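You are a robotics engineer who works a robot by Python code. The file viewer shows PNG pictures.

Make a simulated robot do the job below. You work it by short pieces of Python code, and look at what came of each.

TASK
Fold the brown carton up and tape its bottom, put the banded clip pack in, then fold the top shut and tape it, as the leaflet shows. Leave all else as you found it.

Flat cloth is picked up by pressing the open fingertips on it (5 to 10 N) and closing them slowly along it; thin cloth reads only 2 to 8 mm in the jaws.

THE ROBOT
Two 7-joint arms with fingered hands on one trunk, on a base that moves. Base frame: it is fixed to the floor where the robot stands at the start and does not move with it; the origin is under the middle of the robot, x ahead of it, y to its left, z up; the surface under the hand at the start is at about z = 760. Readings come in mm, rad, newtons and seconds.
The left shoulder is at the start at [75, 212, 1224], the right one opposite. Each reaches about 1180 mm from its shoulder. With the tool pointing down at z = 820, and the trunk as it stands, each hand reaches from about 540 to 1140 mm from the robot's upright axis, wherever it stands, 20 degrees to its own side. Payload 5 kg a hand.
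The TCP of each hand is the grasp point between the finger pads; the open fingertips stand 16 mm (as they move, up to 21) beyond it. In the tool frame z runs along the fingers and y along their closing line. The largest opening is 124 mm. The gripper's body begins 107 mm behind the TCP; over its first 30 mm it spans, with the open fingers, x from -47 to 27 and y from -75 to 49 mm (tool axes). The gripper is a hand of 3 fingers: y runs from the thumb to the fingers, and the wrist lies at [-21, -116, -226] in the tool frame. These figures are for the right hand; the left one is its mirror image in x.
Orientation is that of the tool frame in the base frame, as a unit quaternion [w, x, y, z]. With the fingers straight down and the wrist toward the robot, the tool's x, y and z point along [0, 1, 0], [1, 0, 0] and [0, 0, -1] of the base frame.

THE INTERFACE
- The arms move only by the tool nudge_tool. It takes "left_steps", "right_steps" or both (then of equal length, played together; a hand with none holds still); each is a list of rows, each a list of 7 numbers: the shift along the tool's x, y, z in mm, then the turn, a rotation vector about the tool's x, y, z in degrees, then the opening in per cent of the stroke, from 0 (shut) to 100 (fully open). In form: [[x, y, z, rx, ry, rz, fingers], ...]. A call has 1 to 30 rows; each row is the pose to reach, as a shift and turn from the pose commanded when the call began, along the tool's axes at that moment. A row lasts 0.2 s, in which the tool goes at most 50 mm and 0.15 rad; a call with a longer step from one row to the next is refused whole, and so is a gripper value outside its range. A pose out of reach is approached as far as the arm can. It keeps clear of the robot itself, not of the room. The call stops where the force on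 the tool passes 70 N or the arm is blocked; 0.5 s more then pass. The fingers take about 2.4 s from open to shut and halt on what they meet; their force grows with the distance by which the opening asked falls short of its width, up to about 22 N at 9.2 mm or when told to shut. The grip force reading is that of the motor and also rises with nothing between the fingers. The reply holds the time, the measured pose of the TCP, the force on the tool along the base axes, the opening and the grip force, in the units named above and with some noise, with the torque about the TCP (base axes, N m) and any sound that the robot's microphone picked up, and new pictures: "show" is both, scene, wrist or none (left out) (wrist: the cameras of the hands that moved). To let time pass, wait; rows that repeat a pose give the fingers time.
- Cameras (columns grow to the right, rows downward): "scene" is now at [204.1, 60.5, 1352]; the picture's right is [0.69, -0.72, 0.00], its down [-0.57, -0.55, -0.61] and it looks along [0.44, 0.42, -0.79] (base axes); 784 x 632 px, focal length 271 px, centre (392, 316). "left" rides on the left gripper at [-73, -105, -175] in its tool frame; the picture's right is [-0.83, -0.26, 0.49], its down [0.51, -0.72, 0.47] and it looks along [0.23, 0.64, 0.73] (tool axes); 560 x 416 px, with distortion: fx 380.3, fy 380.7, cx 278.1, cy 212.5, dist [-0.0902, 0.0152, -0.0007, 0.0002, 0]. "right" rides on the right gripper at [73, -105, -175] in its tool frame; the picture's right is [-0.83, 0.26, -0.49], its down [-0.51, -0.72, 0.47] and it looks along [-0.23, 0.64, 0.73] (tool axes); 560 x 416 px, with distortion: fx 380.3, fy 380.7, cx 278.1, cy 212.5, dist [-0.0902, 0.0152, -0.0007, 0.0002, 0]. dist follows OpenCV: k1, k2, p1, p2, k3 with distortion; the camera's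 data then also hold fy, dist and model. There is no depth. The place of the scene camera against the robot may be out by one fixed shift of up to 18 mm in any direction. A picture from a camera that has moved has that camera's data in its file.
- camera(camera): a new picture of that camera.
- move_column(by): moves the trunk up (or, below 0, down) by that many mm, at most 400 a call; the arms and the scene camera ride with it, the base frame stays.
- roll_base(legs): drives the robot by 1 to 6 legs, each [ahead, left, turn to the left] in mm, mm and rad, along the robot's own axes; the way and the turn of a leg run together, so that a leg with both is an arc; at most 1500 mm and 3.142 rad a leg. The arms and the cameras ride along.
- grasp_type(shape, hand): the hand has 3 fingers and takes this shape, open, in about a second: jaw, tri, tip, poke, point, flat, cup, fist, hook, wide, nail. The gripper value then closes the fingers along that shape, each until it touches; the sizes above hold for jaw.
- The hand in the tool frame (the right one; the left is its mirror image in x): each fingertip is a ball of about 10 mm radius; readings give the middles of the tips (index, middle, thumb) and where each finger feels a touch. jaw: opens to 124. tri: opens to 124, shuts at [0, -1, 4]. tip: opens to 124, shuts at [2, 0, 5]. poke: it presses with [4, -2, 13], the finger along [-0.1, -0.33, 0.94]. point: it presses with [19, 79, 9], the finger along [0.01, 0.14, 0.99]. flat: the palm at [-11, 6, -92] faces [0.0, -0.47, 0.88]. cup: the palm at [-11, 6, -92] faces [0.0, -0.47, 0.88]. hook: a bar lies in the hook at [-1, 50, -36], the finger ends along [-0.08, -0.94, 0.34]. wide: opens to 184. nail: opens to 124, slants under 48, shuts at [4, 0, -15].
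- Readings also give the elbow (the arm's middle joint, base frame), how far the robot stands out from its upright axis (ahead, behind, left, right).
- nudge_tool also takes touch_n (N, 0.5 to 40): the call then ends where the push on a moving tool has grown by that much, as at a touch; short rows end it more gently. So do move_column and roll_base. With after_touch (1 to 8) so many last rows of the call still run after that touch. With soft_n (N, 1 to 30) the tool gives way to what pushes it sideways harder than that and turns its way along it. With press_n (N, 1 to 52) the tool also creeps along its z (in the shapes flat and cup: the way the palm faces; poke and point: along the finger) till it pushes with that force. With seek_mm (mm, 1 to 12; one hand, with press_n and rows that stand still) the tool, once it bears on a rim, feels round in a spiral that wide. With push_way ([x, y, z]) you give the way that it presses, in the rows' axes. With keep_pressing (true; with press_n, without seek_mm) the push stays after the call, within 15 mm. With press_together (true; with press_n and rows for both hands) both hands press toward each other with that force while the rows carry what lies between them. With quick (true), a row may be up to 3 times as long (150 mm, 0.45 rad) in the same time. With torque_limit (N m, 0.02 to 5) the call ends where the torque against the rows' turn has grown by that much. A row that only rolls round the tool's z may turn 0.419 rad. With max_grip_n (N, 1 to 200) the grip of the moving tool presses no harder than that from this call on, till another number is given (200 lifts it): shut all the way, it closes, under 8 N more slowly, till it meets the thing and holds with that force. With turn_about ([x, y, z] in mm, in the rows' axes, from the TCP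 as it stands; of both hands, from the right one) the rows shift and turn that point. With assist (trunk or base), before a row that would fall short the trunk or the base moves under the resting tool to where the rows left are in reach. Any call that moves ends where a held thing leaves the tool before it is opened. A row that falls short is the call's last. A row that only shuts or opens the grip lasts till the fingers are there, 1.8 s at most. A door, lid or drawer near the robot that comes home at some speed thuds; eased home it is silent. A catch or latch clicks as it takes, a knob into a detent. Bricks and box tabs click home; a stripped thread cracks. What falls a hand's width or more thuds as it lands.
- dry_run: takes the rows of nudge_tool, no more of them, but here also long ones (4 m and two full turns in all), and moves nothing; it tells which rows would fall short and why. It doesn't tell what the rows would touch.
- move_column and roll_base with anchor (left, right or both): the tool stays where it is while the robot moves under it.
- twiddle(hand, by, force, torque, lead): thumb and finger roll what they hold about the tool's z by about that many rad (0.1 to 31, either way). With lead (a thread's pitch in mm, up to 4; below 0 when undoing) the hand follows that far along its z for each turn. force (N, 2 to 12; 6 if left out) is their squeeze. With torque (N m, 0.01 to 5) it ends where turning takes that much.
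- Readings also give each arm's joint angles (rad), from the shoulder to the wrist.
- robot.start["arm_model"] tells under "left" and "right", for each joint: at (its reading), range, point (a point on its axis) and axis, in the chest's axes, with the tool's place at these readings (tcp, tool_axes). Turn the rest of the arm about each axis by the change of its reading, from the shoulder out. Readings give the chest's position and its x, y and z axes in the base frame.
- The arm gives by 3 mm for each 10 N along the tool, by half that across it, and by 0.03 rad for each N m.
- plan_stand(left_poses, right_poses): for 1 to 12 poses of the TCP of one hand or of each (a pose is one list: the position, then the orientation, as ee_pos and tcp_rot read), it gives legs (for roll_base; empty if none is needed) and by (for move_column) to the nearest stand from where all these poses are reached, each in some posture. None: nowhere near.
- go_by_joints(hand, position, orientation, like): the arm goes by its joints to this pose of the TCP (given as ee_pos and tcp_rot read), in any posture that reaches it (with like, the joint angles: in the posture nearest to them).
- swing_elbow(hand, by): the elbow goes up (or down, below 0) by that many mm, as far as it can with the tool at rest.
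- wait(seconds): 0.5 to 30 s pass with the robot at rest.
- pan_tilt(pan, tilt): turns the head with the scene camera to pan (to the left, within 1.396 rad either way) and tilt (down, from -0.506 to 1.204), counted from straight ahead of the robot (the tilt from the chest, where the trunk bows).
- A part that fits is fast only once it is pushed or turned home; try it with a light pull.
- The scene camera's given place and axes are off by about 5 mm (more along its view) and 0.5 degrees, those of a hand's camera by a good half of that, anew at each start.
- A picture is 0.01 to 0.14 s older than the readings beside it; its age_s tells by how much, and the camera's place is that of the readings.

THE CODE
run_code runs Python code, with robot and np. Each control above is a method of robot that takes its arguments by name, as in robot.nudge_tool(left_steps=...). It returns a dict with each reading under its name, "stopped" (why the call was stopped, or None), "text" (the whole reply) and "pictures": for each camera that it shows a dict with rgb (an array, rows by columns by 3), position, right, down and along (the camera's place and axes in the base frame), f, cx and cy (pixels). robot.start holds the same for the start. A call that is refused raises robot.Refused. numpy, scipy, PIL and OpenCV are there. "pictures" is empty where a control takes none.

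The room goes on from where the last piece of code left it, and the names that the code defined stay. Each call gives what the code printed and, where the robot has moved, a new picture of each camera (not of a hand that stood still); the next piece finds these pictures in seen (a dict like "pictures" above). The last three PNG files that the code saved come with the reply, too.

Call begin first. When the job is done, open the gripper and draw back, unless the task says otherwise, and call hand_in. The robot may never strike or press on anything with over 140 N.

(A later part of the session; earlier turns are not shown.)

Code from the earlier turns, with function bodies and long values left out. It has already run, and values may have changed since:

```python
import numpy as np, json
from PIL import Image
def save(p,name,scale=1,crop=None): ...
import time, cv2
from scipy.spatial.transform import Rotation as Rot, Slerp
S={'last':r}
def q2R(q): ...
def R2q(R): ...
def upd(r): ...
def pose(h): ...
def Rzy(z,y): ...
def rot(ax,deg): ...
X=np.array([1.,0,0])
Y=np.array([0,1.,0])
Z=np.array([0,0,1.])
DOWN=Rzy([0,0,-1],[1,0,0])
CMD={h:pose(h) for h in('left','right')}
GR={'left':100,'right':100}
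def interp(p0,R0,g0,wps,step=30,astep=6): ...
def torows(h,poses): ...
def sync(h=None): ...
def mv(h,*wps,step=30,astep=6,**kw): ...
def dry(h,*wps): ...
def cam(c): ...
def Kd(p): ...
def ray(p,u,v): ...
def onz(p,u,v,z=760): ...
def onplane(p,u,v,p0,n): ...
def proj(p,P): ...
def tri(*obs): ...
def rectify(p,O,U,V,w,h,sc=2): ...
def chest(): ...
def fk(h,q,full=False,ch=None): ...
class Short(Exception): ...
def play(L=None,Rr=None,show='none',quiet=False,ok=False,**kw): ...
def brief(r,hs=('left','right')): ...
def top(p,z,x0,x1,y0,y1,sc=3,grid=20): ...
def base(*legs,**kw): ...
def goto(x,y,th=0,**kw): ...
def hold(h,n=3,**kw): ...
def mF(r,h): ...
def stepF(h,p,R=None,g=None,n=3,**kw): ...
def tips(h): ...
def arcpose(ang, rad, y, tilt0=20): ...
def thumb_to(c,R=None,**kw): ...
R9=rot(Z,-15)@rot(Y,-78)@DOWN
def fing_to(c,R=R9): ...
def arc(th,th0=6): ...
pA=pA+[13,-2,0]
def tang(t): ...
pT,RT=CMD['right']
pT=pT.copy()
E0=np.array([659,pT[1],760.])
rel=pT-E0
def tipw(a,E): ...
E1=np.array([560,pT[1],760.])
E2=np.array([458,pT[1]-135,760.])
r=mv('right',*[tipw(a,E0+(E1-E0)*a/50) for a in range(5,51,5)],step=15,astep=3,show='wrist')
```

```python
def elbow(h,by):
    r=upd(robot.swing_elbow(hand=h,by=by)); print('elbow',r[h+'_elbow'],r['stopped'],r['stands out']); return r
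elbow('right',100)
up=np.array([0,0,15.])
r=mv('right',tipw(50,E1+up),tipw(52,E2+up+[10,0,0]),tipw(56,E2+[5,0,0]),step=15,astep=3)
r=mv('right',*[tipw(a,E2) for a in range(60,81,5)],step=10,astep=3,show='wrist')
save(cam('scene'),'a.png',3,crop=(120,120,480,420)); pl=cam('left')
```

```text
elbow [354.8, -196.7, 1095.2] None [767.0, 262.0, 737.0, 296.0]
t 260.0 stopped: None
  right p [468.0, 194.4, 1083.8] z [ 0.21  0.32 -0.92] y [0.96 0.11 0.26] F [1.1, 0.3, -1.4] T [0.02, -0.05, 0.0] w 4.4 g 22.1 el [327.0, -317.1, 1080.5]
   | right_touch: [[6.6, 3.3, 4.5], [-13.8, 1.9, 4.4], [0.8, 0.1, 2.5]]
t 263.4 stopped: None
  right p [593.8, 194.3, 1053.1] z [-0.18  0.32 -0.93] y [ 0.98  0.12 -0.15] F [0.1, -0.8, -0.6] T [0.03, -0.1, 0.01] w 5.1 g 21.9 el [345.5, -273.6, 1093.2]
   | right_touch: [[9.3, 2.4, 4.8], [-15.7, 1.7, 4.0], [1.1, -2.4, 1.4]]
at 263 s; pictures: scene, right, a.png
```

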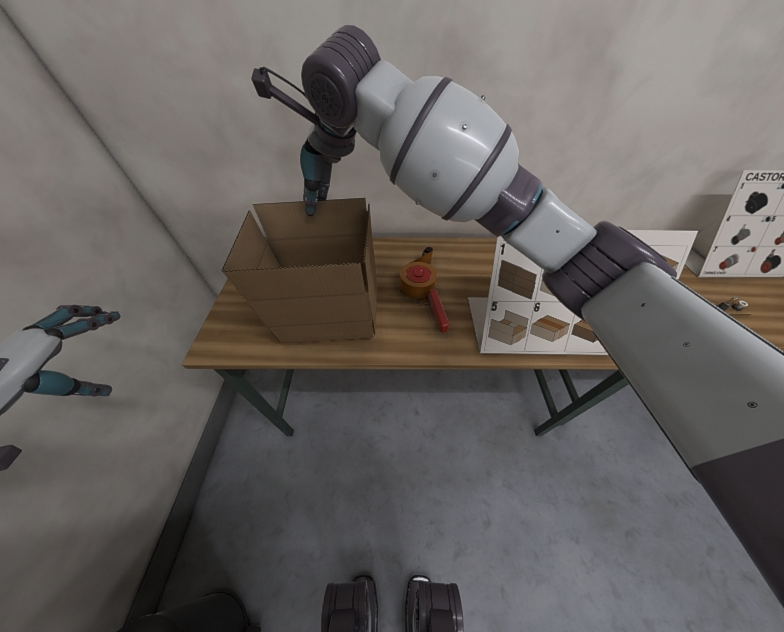

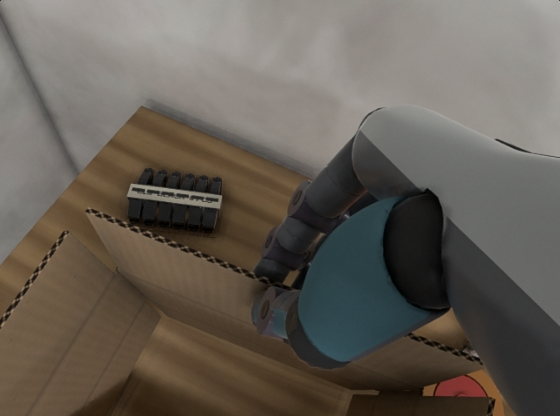

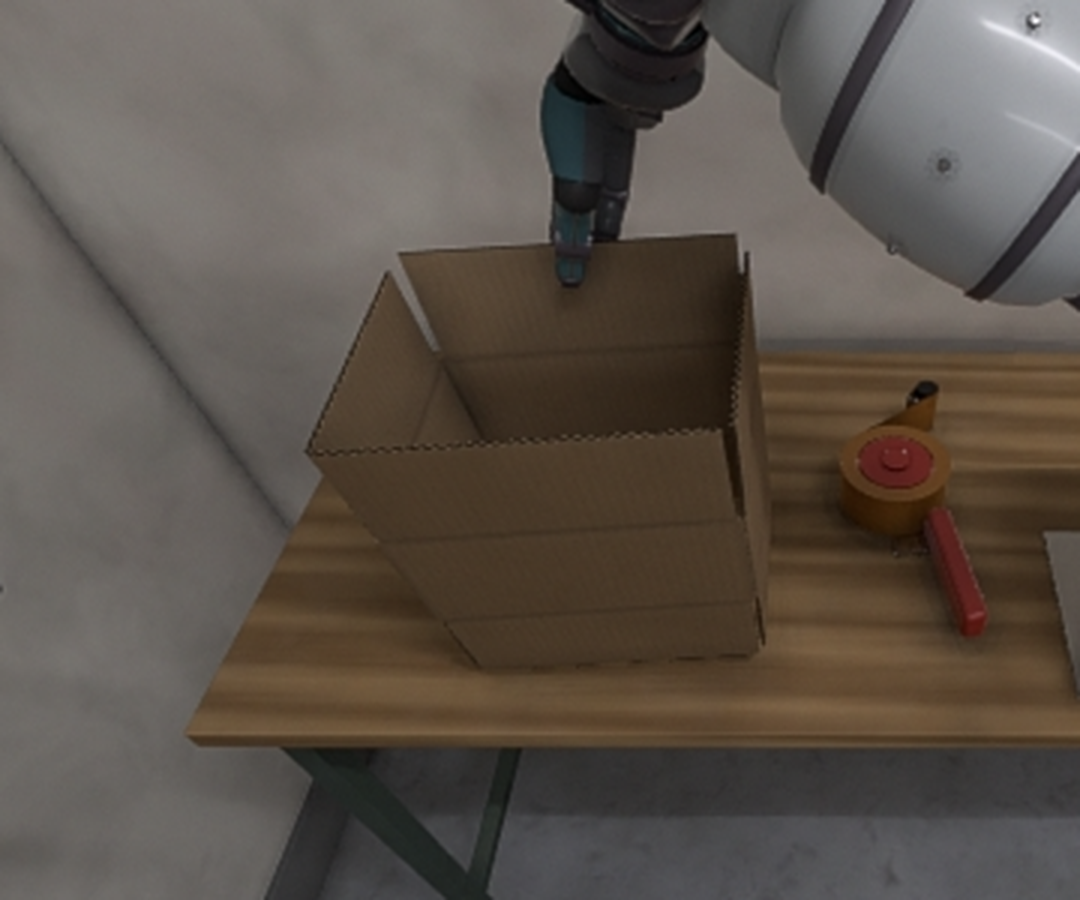

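```python
for a in (84,87,90,92,94):
    p,R=tipw(a,E2); r=stepF('right',p,tipw(min(a,86),E2)[1],n=2)
    if mF(r,'right')[2]>1.0: break
save(cam('scene'),'a.png',3,crop=(120,120,480,420)); pl=cam('left')
```

```text
[ 618.   192.9 1043. ] F [ 0.58 -0.4  -1.16] T [-0.01, -0.11, -0.01] w 5.1 g 22.0 | oF [ 0.22 -0.09 -0.02] right_touch: [[9.2, 2.5, 4.6], [-14.3, 3.1, 5.0], [2.9, -2.3, 1.2]]
[ 635.   191.9 1035.2] F [ 0.25 -0.23 -1.13] T [-0.01, -0.12, -0.02] w 5.1 g 22.2 | oF [-0.22 -0.38 -0.24] right_touch: [[9.3, 3.1, 5.3], [-15.2, 2.7, 4.9], [1.9, -1.9, 0.9]]
[ 642.3  192.6 1023.6] F [ 0.34 -0.27 -1.43] T [-0.05, -0.08, -0.01] w 6.0 g 21.9 | oF [0.17 0.01 0.23] right_touch: [[7.6, 2.4, 4.5], [-15.1, 2.4, 5.3], [1.4, -2.1, 1.3]]
[ 651.3  192.6 1018.8] F [ 0.36 -0.1   1.68] T [0.03, -0.06, 0.02] w 6.1 g 21.9 | oF [ 0.62 -0.16 -0.07] right_touch: [[8.7, 1.8, 3.3], [-14.7, 2.0, 4.0], [2.1, -2.1, 0.6]]
at 267 s; pictures: scene, right, a.png
```

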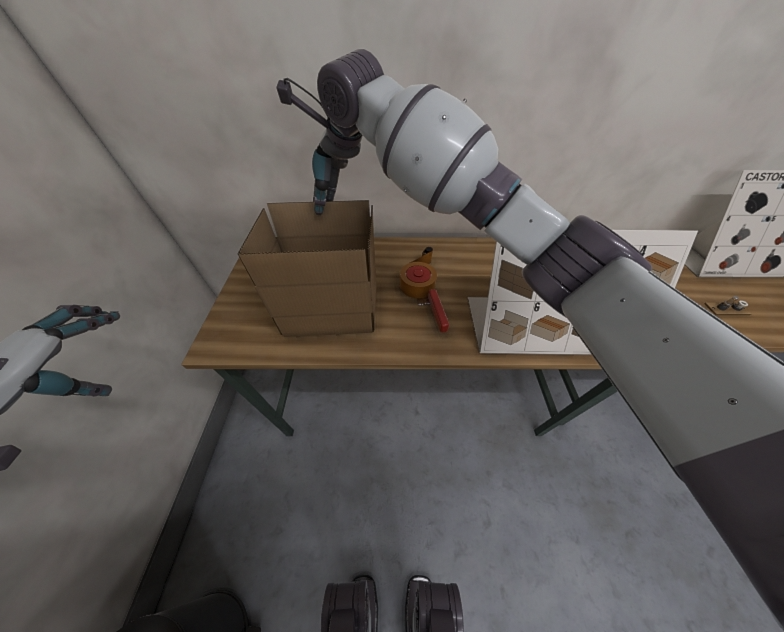

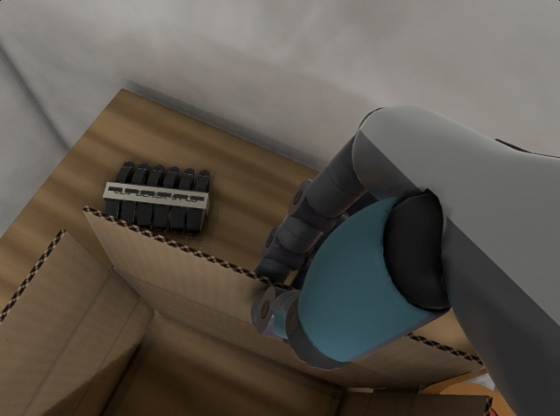

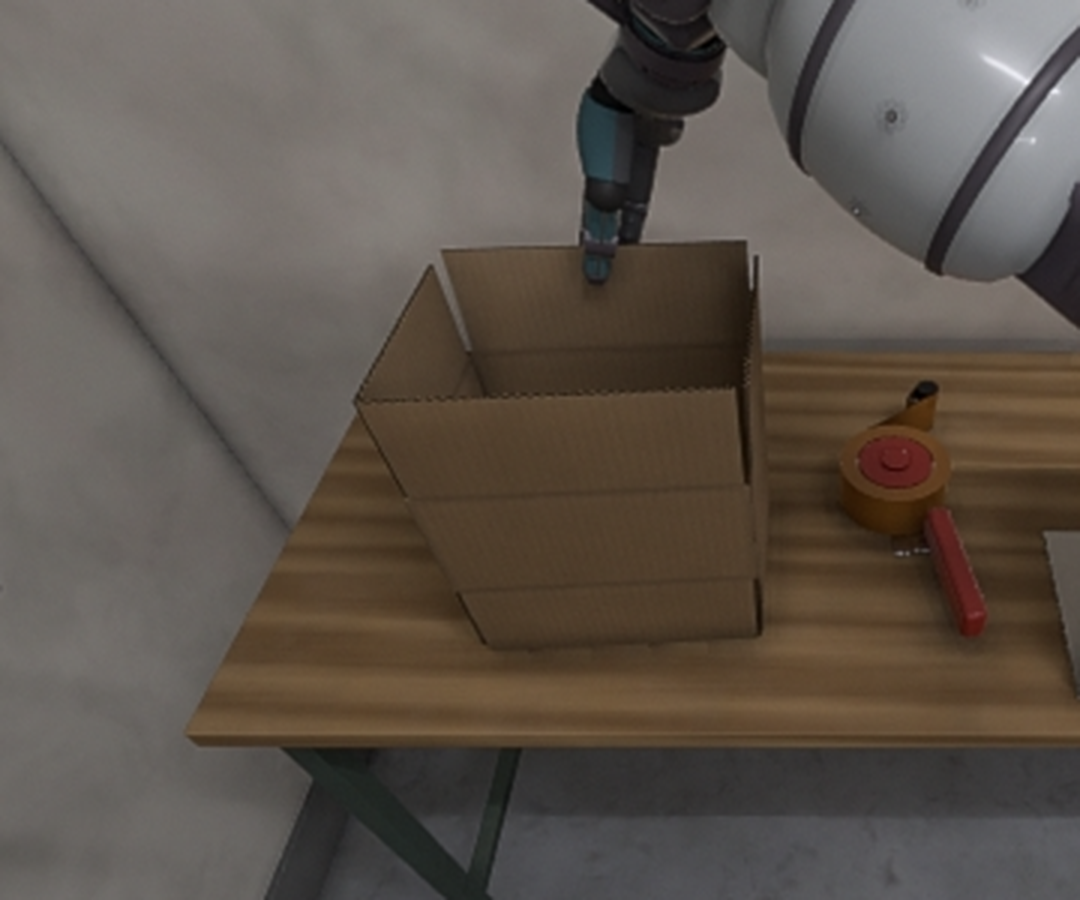

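```python
p,R=CMD['right']
r=stepF('right',p+[0,0,1.5],g=25,n=4)
r=mv('right',(p+[-5,0,70],R,35),([600,20,1130],DOWN,35),([600,-60,1120],DOWN,0),show='wrist')
ps=cam('scene'); pr=S['pic_right']
save(ps,'a.png',4,crop=(200,160,460,380))
Image.fromarray(top(ps,1036,380,720,0,400,2)).save('b.png')
```

```text
[ 651.   192.2 1017.9] F [-0.01  0.46  0.69] T [-0.02, -0.02, 0.02] w 32.5 g 0.1 | oF [0.12 0.19 0.13]
t 271.9 stopped: None
  right p [599.5, -58.6, 1121.9] z [ 0.  0. -1.] y [ 1. -0.  0.] F [-0.9, -0.3, -0.3] T [0.01, 0.0, -0.03] w 16.7 g 0.0 el [296.2, -438.4, 1164.4]
at 272 s; pictures: scene, right, a.png, b.png
```

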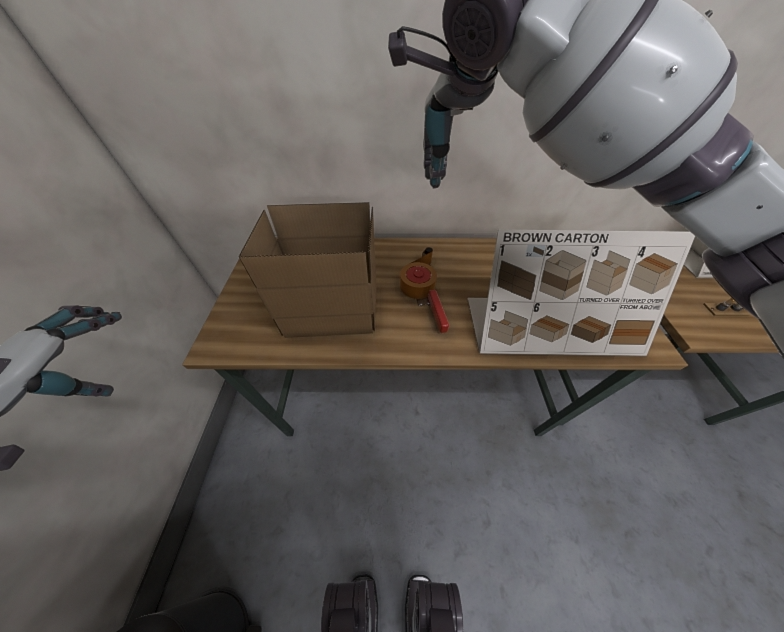

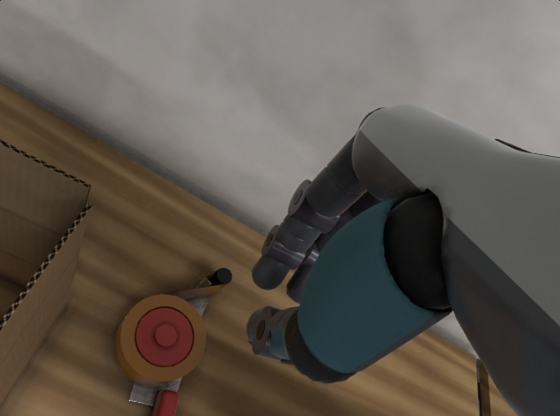

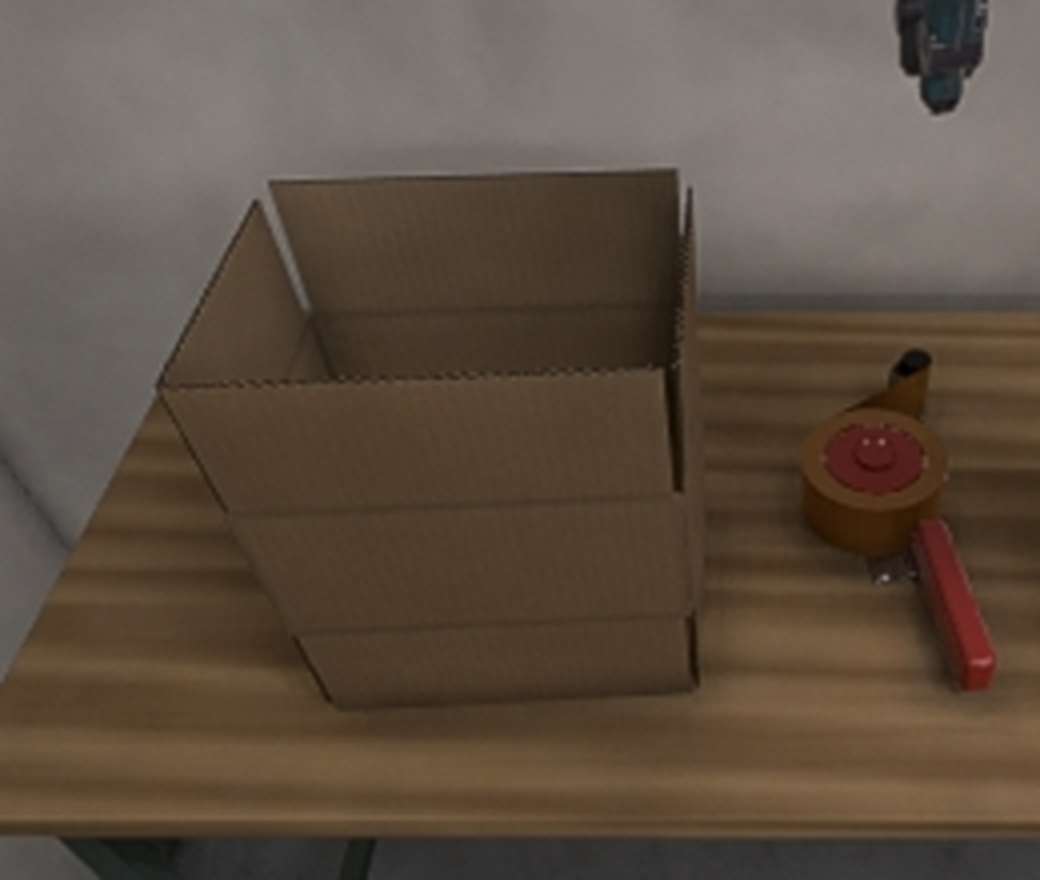

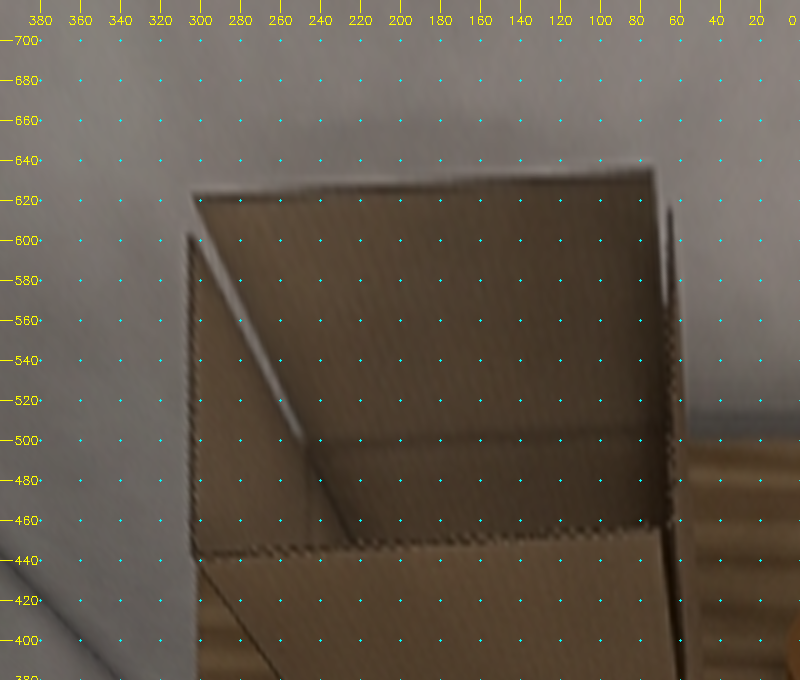

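```python
hold('right',6); ps=cam('scene')
def marks(p,pts,half=22,sc=8):
    out=[]
    for P in pts:
        u,v=proj(p,P)[0]; u0,v0=int(round(u))-half,int(round(v))-half
        im=Image.fromarray(np.array(p['rgb']).astype(np.uint8)).crop((u0,v0,u0+2*half,v0+2*half)).resize((2*half*sc,2*half*sc),Image.BICUBIC)
        a=np.array(im); c=(int((u-u0+0.5)*sc),int((v-v0+0.5)*sc)); cv2.drawMarker(a,c,(0,255,0),cv2.MARKER_CROSS,14,1); out.append(a)
        print(np.array(P),(round(u,1),round(v,1)),'crop0',u0,v0)
    return np.hstack(out)
tl,tr=tips('left'),tips('right')
Image.fromarray(np.vstack([marks(ps,[tl[0],tl[2],tr[2]]),marks(ps,[[766,-96,811],[651,-56,814],[381,100,760]])])).save('a.png')
```

```text
[389.58 572.04 937.06] (np.float64(118.0), np.float64(312.1)) crop0 96 290
[270.99 579.67 856.89] (np.float64(108.6), np.float64(384.3)) crop0 87 362
[ 592.11  -59.57 1118.28] (np.float64(432.7), np.float64(173.4)) crop0 411 151
[766 -96 811] (np.float64(427.8), np.float64(246.8)) crop0 406 225
[651 -56 814] (np.float64(417.6), np.float64(270.2)) crop0 396 248
[381 100 760] (np.float64(360.0), np.float64(359.5)) crop0 338 338
at 274 s; pictures: scene, right, a.png
```

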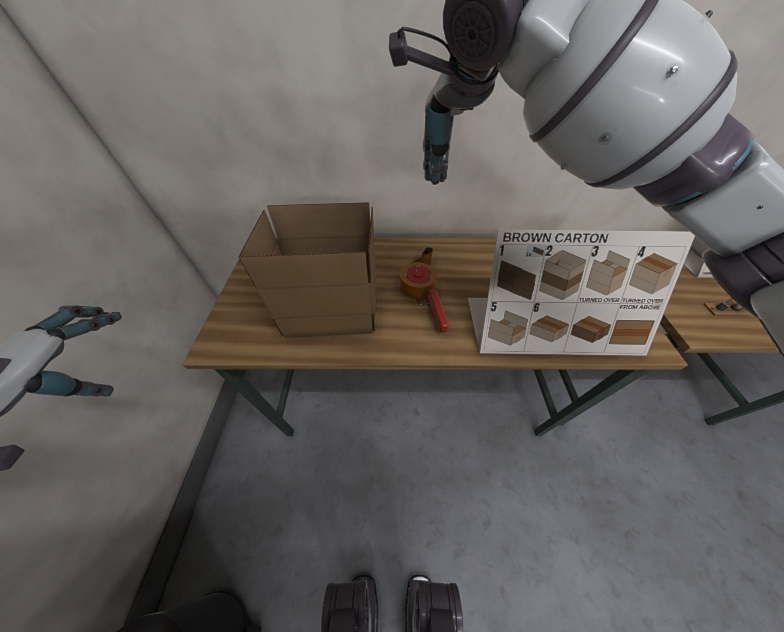

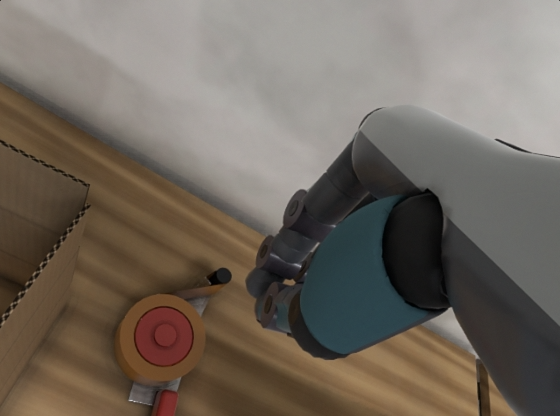

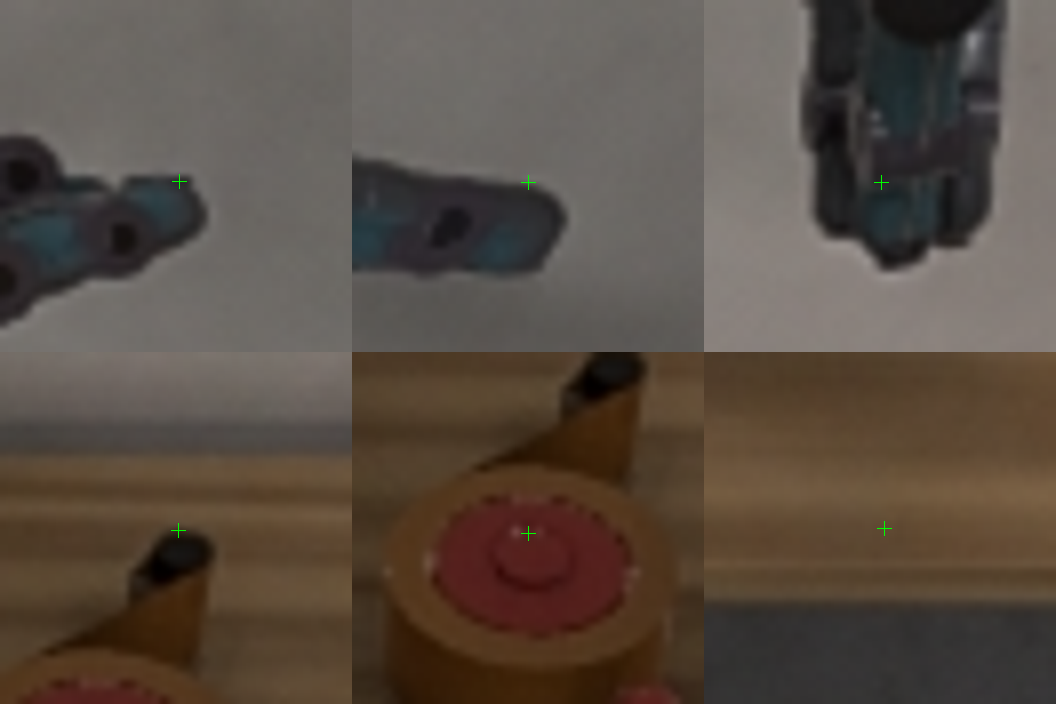

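```python
from scipy.optimize import least_squares
Pk=np.array([tl[0],tl[2],tr[2],[766,-96,811],[651,-56,814],[381,100,760]])
obs=proj(ps,Pk)+np.array([[-1.6,3.5],[-1.5,5.8],[1.5,5],[0.7,2.8],[0.5,2.7],[0,5.3]])
def adj(p,x):
    q=dict(p); Q=Rot.from_rotvec(np.column_stack([p['right'],p['down'],p['along']])@np.radians(x[3:6])).as_matrix()
    q['position']=np.array(p['position'])+x[:3]
    for k in('right','down','along'): q[k]=Q@np.array(p[k])
    return q
def res(x):
    d=(proj(adj(ps,x),Pk)-obs); d[-1,0]=0
    return np.concatenate([d.ravel()/0.5,x[:3]/12,x[3:]/0.35])
sol=least_squares(res,np.zeros(6)); SC=sol.x; print(SC,res(SC)[:12]*0.5)
def scene():
    p=adj(cam('scene'),SC); S['sc']=p; return p
ps=scene()
def cr(u,v,c=(200,160),s=4): return ((u+0.5)/s-0.5+c[0],(v+0.5)/s-0.5+c[1])
for n,uv,z in (('footL',(338,710),760),('footR',(692,692),760),('topNL',(162,387),1036),('topNR',(664,368),1036),('topFL',(270,182),1036),('topFR',(677,171),1036),('shortLF',(257,202),1033),('shortRF',(690,190),1033),('hingeNL',(228,515),954),('hingeNR',(680,494),954),('hingeFL',(312,315),954)):
    print(n,onz(ps,*cr(*uv),z))
pr=cam('right')
print(tri((ps,*cr(677,171)),(pr,89,185.5)), tri((ps,*cr(690,190)),(pr,90,205)))
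```

```text
[11.78  2.28  4.57 -0.12  0.08 -0.2 ] [ 0.06  1.01 -0.25 -0.63  0.08 -0.3   0.01  0.2   0.15  0.71  0.   -0.88]
footL [460.26 309.46 760.  ]
footR [475.98  73.48 760.  ]
topNL [ 456.22  305.1  1036.  ]
topNR [ 471.63   71.98 1036.  ]
topFL [ 636.02  306.52 1036.  ]
topFR [ 649.85   75.66 1036.  ]
shortLF [ 620.15  310.33 1033.  ]
shortRF [ 634.7   67.6 1033. ]
hingeNL [452.97 305.23 954.  ]
hingeNR [469.81  69.33 954.  ]
hingeFL [625.39 306.74 954.  ]
(array([ 645.82,   76.13, 1038.5 ]), [0.9, 0.9]) (array([ 635.43,   68.34, 1032.76]), [0.7, 0.7])
at 274 s; pictures: none, as the robot has not moved
```

```python
TIP0={'right':np.array([[8,10,7.5],[-16,10,7.5],[0,-11,7.]]),'left':np.array([[-8,10,7.5],[16,10,7.5],[0,-11,7.]])}
def pushpose(h,H,inw,phi,R,rad=65,gap=0,tipsT=None,rr=10.5,th=2):
    # TCP pose so that the nearest fingertip touches the flap's outer face; phi=0 upright, 90 shut
    a=np.radians(phi); d=np.sin(a)*inw+np.cos(a)*Z; n=-np.cos(a)*inw+np.sin(a)*Z
    T=(R@(TIP0[h] if tipsT is None else tipsT).T).T
    k=np.argmin(T@n); w=np.exp(-(T@n-(T@n).min())/3); Tm=(T*w[:,None]).sum(0)/w.sum()
    return np.array(H)+d*(rad-Tm@d)+n*(rr+th+gap-T[k]@n),R
HR=np.array([566,68,948.]); HL=np.array([551,309,948.])
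def tiltf(phi): return np.interp(phi,[0,90,130],[32,22,15])
def shortR(phi,gap=0,rad=65): return pushpose('right',HR,Y,phi,rot(X,tiltf(phi))@DOWN,rad,gap)
def shortL(phi,gap=0,rad=65): return pushpose('left',HL,-Y,phi,rot(X,-tiltf(phi))@DOWN,rad,gap)
for f in (0,45,90,140): print(f,shortR(f)[0],shortL(f)[0])
dry('left',([480,520,1000],DOWN),shortL(0,30),shortL(90),shortL(140))
dry('right',shortR(0,30),shortR(90),shortR(140))
r=mv('left',([480,520,1000],DOWN,0),(*shortL(0,30),0))
r=mv('right',([570,0,1080],shortR(0)[1]),(*shortR(0,30),0))
print(r['stands out'])
```

```text
0 [ 566.     44.74 1015.47] [ 551.    332.26 1015.47]
45 [ 566.     96.88 1008.14] [ 551.    280.12 1008.14]
90 [566.   142.61 973.45] [551.   234.39 973.45]
140 [566.   132.84 917.67] [551.   244.16 917.67]
every row is in reach
left fingertips at the last pose, as now bent (base frame): [[622.0, 235.0, 917.0], [623.0, 258.0, 909.0], [479.0, 244.0, 916.0]]
every row is in reach
right fingertips at the last pose, as now bent (base frame): [[571.0, 144.0, 916.0], [569.0, 120.0, 912.0], [561.0, 134.0, 916.0]]
t 276.8 stopped: None
  left p [553.0, 362.5, 1016.8] z [ 0.   -0.53 -0.85] y [1. 0. 0.] F [1.0, -1.2, 0.5] T [0.04, -0.01, 0.04] w 7.3 g 0.0 el [90.9, 596.9, 1462.2]
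t 279.1 stopped: None
  right p [565.8, 16.8, 1016.2] z [ 0.01  0.53 -0.85] y [ 1.   -0.01  0.  ] F [1.0, -0.3, -0.3] T [-0.01, 0.0, -0.02] w 0.1 g 21.5 el [226.4, -473.0, 1031.0]
[804.0, 262.0, 670.0, 581.0]
at 279 s; pictures: scene, right, left
```

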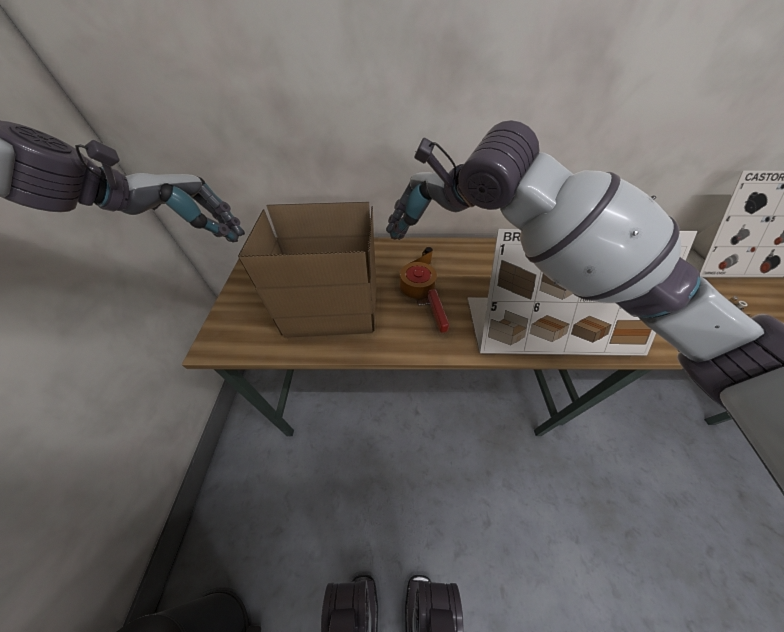

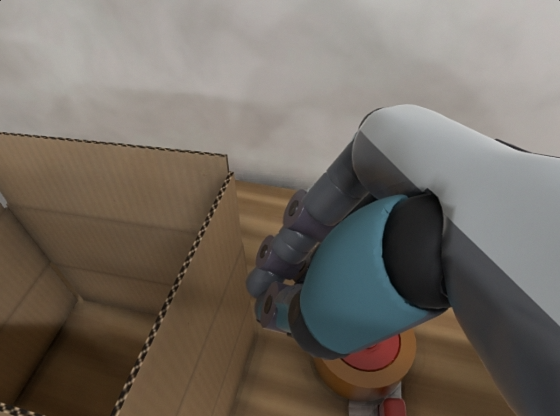

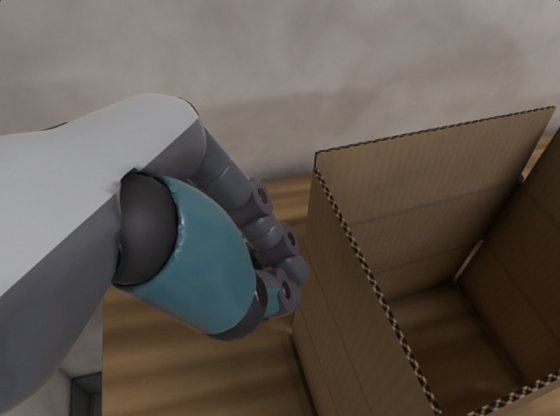

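```python
def step2(Lw,Rw,n=2,step=15,astep=4,pr_=True,**kw):
    a=interp(*CMD['left'],GR['left'],Lw,step,astep); b=interp(*CMD['right'],GR['right'],Rw,step,astep)
    m=max(len(a),len(b))
    if len(Lw)==1 and len(Rw)==1:
        w=lambda w:[(w[0],w[1],w[2] if len(w)>2 else None,m)]
        a=interp(*CMD['left'],GR['left'],w(Lw[0]),step,astep); b=interp(*CMD['right'],GR['right'],w(Rw[0]),step,astep)
    a+=[a[-1]]*(m-len(a)+n); b+=[b[-1]]*(m-len(b)+n)
    r=play(L=a,Rr=b,quiet=True,**kw)
    ex=[l for l in r['text'].split('\n') if 'sound' in l or 'heard' in l or 'reach' in l or 'clear' in l]
    if pr_: print('L',np.array(r['left_ee_pos']),mF(r,'left'),'R',np.array(r['right_ee_pos']),mF(r,'right'),*ex)
    return r
r=step2([shortL(0,8)],[shortR(0,8)])
for f in (0,8,16,26,38,50,62,75):
    print(f,end=' '); r=step2([shortL(f)],[shortR(f)])
    if max(np.linalg.norm(mF(r,h)) for h in('left','right'))>9: break
save(scene(),'a.png',4,crop=(200,160,460,380))
```

```text
L [ 551.4  339.2 1016.2] [ 0.74 -0.24 -0.25] R [ 567.2   37.  1016.4] [0.41 0.35 0.1 ]
0 L [ 549.5  332.8 1015.5] [ 0.08  0.67 -0.11] R [ 566.4   45.2 1016.1] [0.19 0.19 0.39]
8 L [ 550.1  323.4 1016.6] [-0.5   2.19 -0.4 ] R [ 566.8   53.2 1016.9] [ 0.84 -2.25  0.41]
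16 L [ 548.5  316.8 1017.4] [-0.44  3.44 -0.49] R [ 567.3   62.7 1017.6] [ 0.42 -2.93 -0.63]
26 L [ 551.   304.2 1016.8] [-0.26  3.6   0.44] R [ 566.1   74.1 1016.1] [ 0.5  -3.75  0.28]
38 L [ 550.2  288.8 1013.2] [0.18 3.29 0.61] R [ 566.6   89.2 1012.5] [ 0.38 -3.23  0.86]
50 L [ 550.5  273.  1006.2] [0.   2.85 1.62] R [ 566.5  102.8 1007.4] [ 0.48 -2.57  0.72]
62 L [550.4 258.8 998.6] [-0.31  1.65  1.62] R [566.2 117.3 999.9] [ 0.53 -1.93  2.22]
75 L [550.8 246.3 988.3] [0.3  1.78 2.05] R [567.2 132.  989.8] [-0.34 -1.41  2.44]
at 287 s; pictures: scene, right, left, a.png
```

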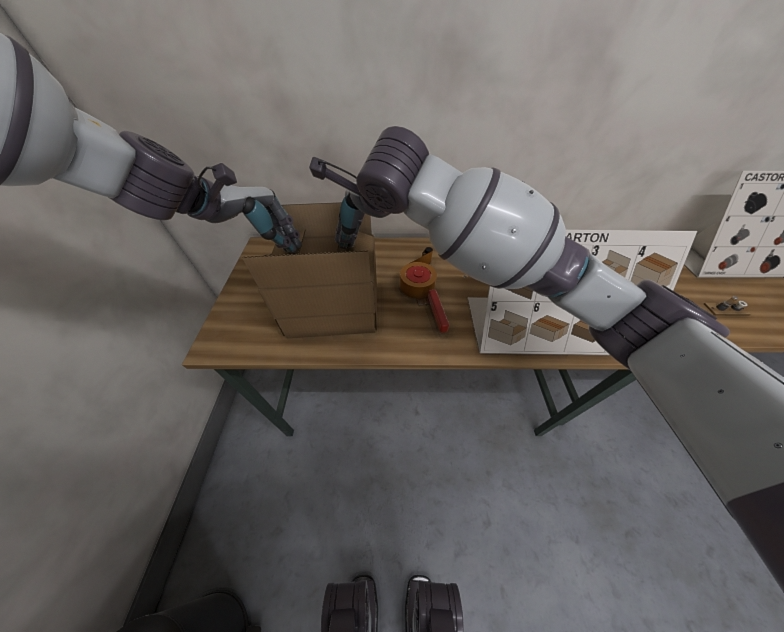

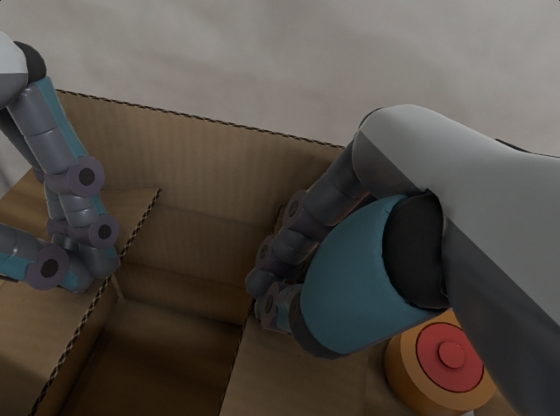

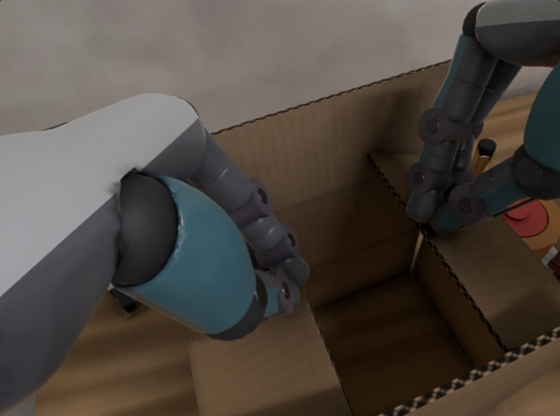

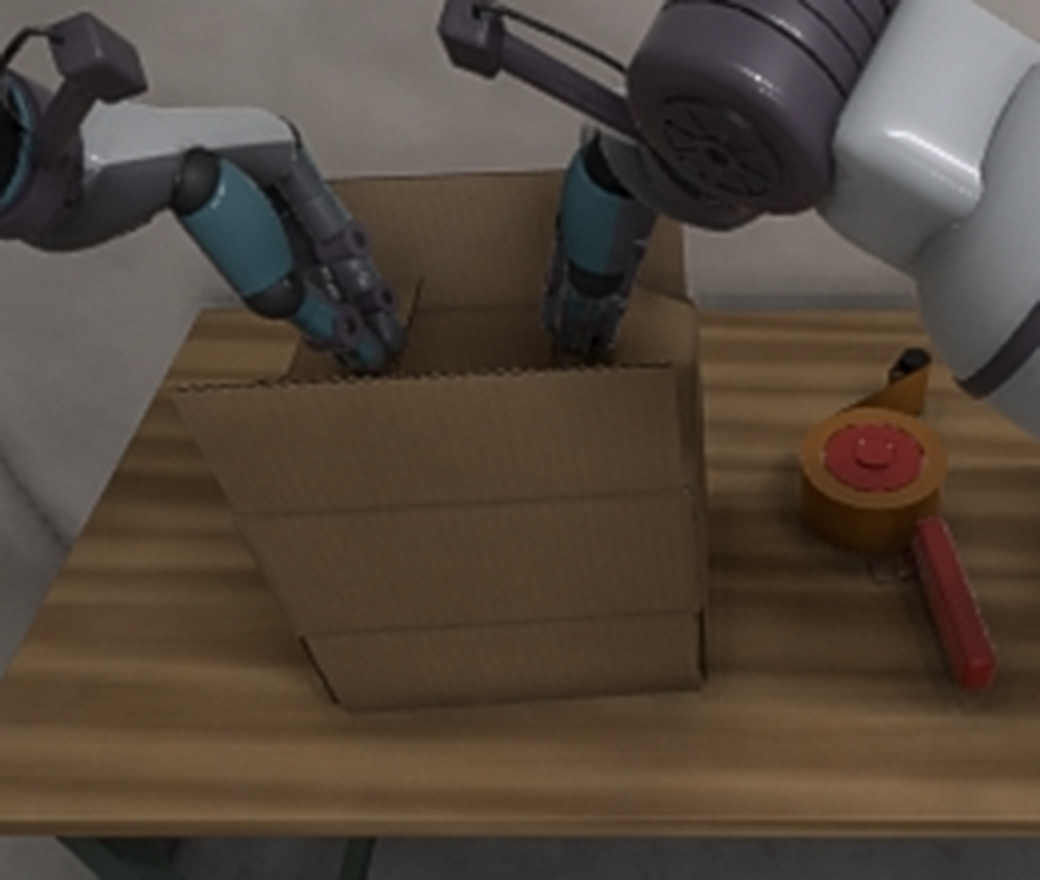

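```python
for f,rad in ((88,60),(100,57),(112,56),(124,56),(136,56)):
    print(f,end=' '); r=step2([shortL(f,rad=rad)],[shortR(f,rad=rad)])
    if max(np.linalg.norm(mF(r,h)) for h in('left','right'))>9: break
save(cam('left'),'a.png',1.5); save(cam('right'),'b.png',1.5)
for f,rad in ((120,56),(105,56),(90,56),(75,56),(60,56)):
    print(f,end=' '); r=step2([shortL(f,rad=rad)],[shortR(f,rad=rad)],n=3)
```

```text
88 L [549.4 239.6 977.7] [0.33 1.94 3.27] R [565.9 137.  977.2] [ 0.04 -1.37  3.06]
100 L [550.  237.3 965.5] [ 0.62 -0.75  3.76] R [565.  139.5 965.5] [-0.59  0.6   3.44]
112 L [550.4 239.3 952.5] [ 0.49 -0.87  3.24] R [566.5 137.7 953.1] [ 0.99 -0.06  3.15]
124 L [549.4 240.6 940.5] [ 0.43 -0.86  3.28] R [566.2 135.9 940.7] [-0.06  2.28  2.98]
136 L [549.7 246.5 929.1] [-0.03 -1.88  4.04] R [564.9 131.8 930.4] [0.56 2.17 3.35]
120 L [550.5 241.7 943.1] [ 0.36 -0.91  1.76] R [566.5 136.7 944.2] [-0.57  0.78  1.92]
105 L [550.4 240.4 960. ] [-0.05  0.1   1.22] R [566.5 136.3 958.6] [-0.12  0.09  1.  ]
90 L [550.9 242.9 973.5] [ 0.05 -0.08  0.  ] R [566.9 133.6 974.1] [-0.22  0.03  0.04]
75 L [549.9 253.4 987.4] [ 0.13 -0.14  0.31] R [568.1 124.1 985.9] [-0.1  -0.14 -0.07]
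60 L [550.2 270.1 994.3] [-0.49 -0.2  -0.25] R [567.4 108.5 995.1] [-0.18 -0.02 -0.07]
at 297 s; pictures: scene, right, left, a.png, b.png
```

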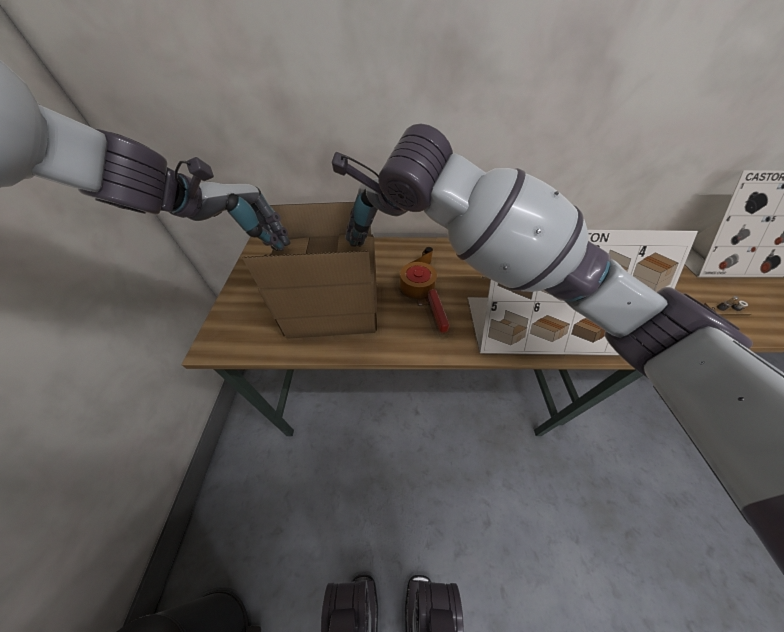

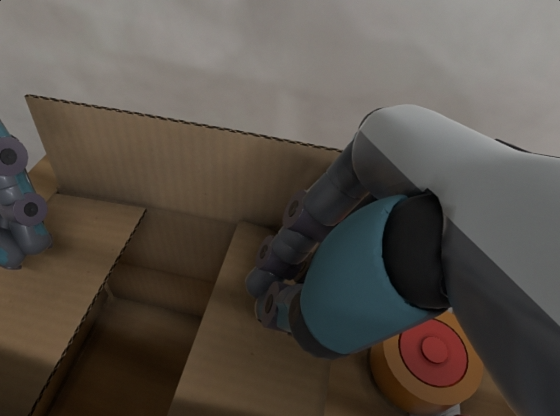

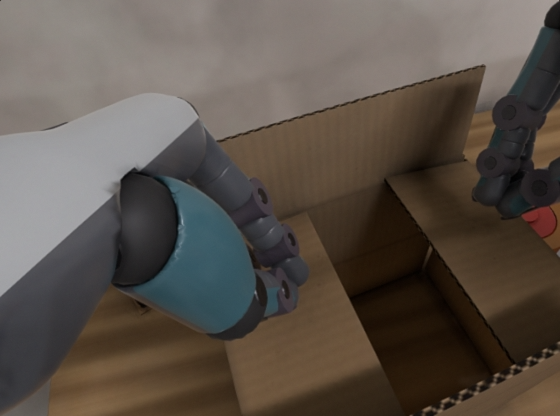

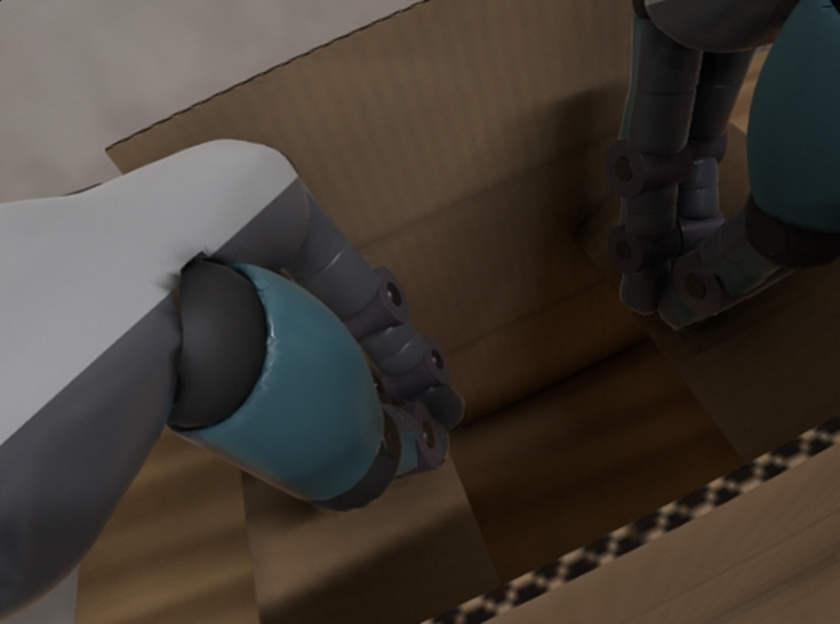

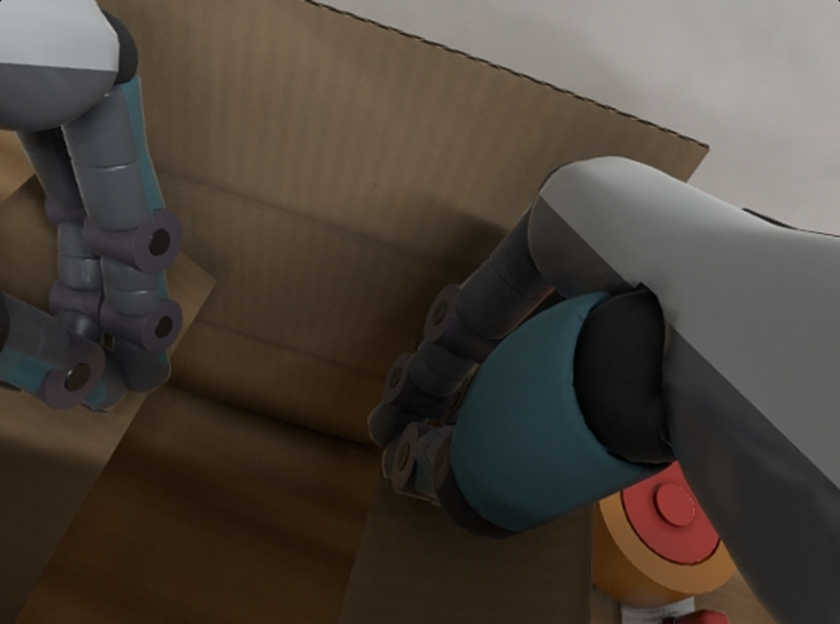

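```python
r=step2([([545,330,1090],rot(X,-20)@DOWN)],[([560,50,1090],rot(X,20)@DOWN)],step=25)
elbow('left',-300)
r=mv('left',([480,480,1050],DOWN))
# show right hand side-on to the head camera: index side toward the camera
Rv=Rzy([0.1,1,0.1],[0.7,0,0.7]); print(Rv)
dry('right',([480,60,1150],rot(X,50)@DOWN),([400,60,1180],Rv))
```

```text
L [ 545.3  331.2 1090.1] [-0.22  0.34  0.21] R [ 559.3   50.2 1091.4] [-0.24 -0.21  0.51]
elbow [91.9, 506.3, 1565.2] None [799.0, 262.0, 572.0, 523.0]
   off target left [ 10.2 -21.3   6.4] 4.7
t 300.8 stopped: None
  left p [490.2, 458.7, 1056.4] z [ 0.01 -0.08 -1.  ] y [ 1.   -0.02  0.01] F [-0.6, 0.5, 0.5] T [0.0, 0.0, -0.02] w 0.0 g 21.7 el [55.0, 506.3, 1586.4]
   | left hand out of reach, approached as far as the arm can: row 6 (row 6: joint 2, 7 at its end (1 is at the shoulder); short by 25.0 mm and 0.07 rad)
Traceback (most recent call last):
  File "code46", line 4, in <module>
    r=mv('left',([480,480,1050],DOWN))
  File "code2", line 73, in mv
    return play(**{('L' if h=='left' else 'Rr'):s},**kw)
  File "code7", line 24, in play
    if (bad or r['stopped']) and not ok and 'touch_n' not in kw: raise Short(str(r['stopped']))
                                                                 ^^^^^^^^^^^^^^^^^^^^^^^^^^^^^^
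Short: None
at 301 s; pictures: scene, right, left
```

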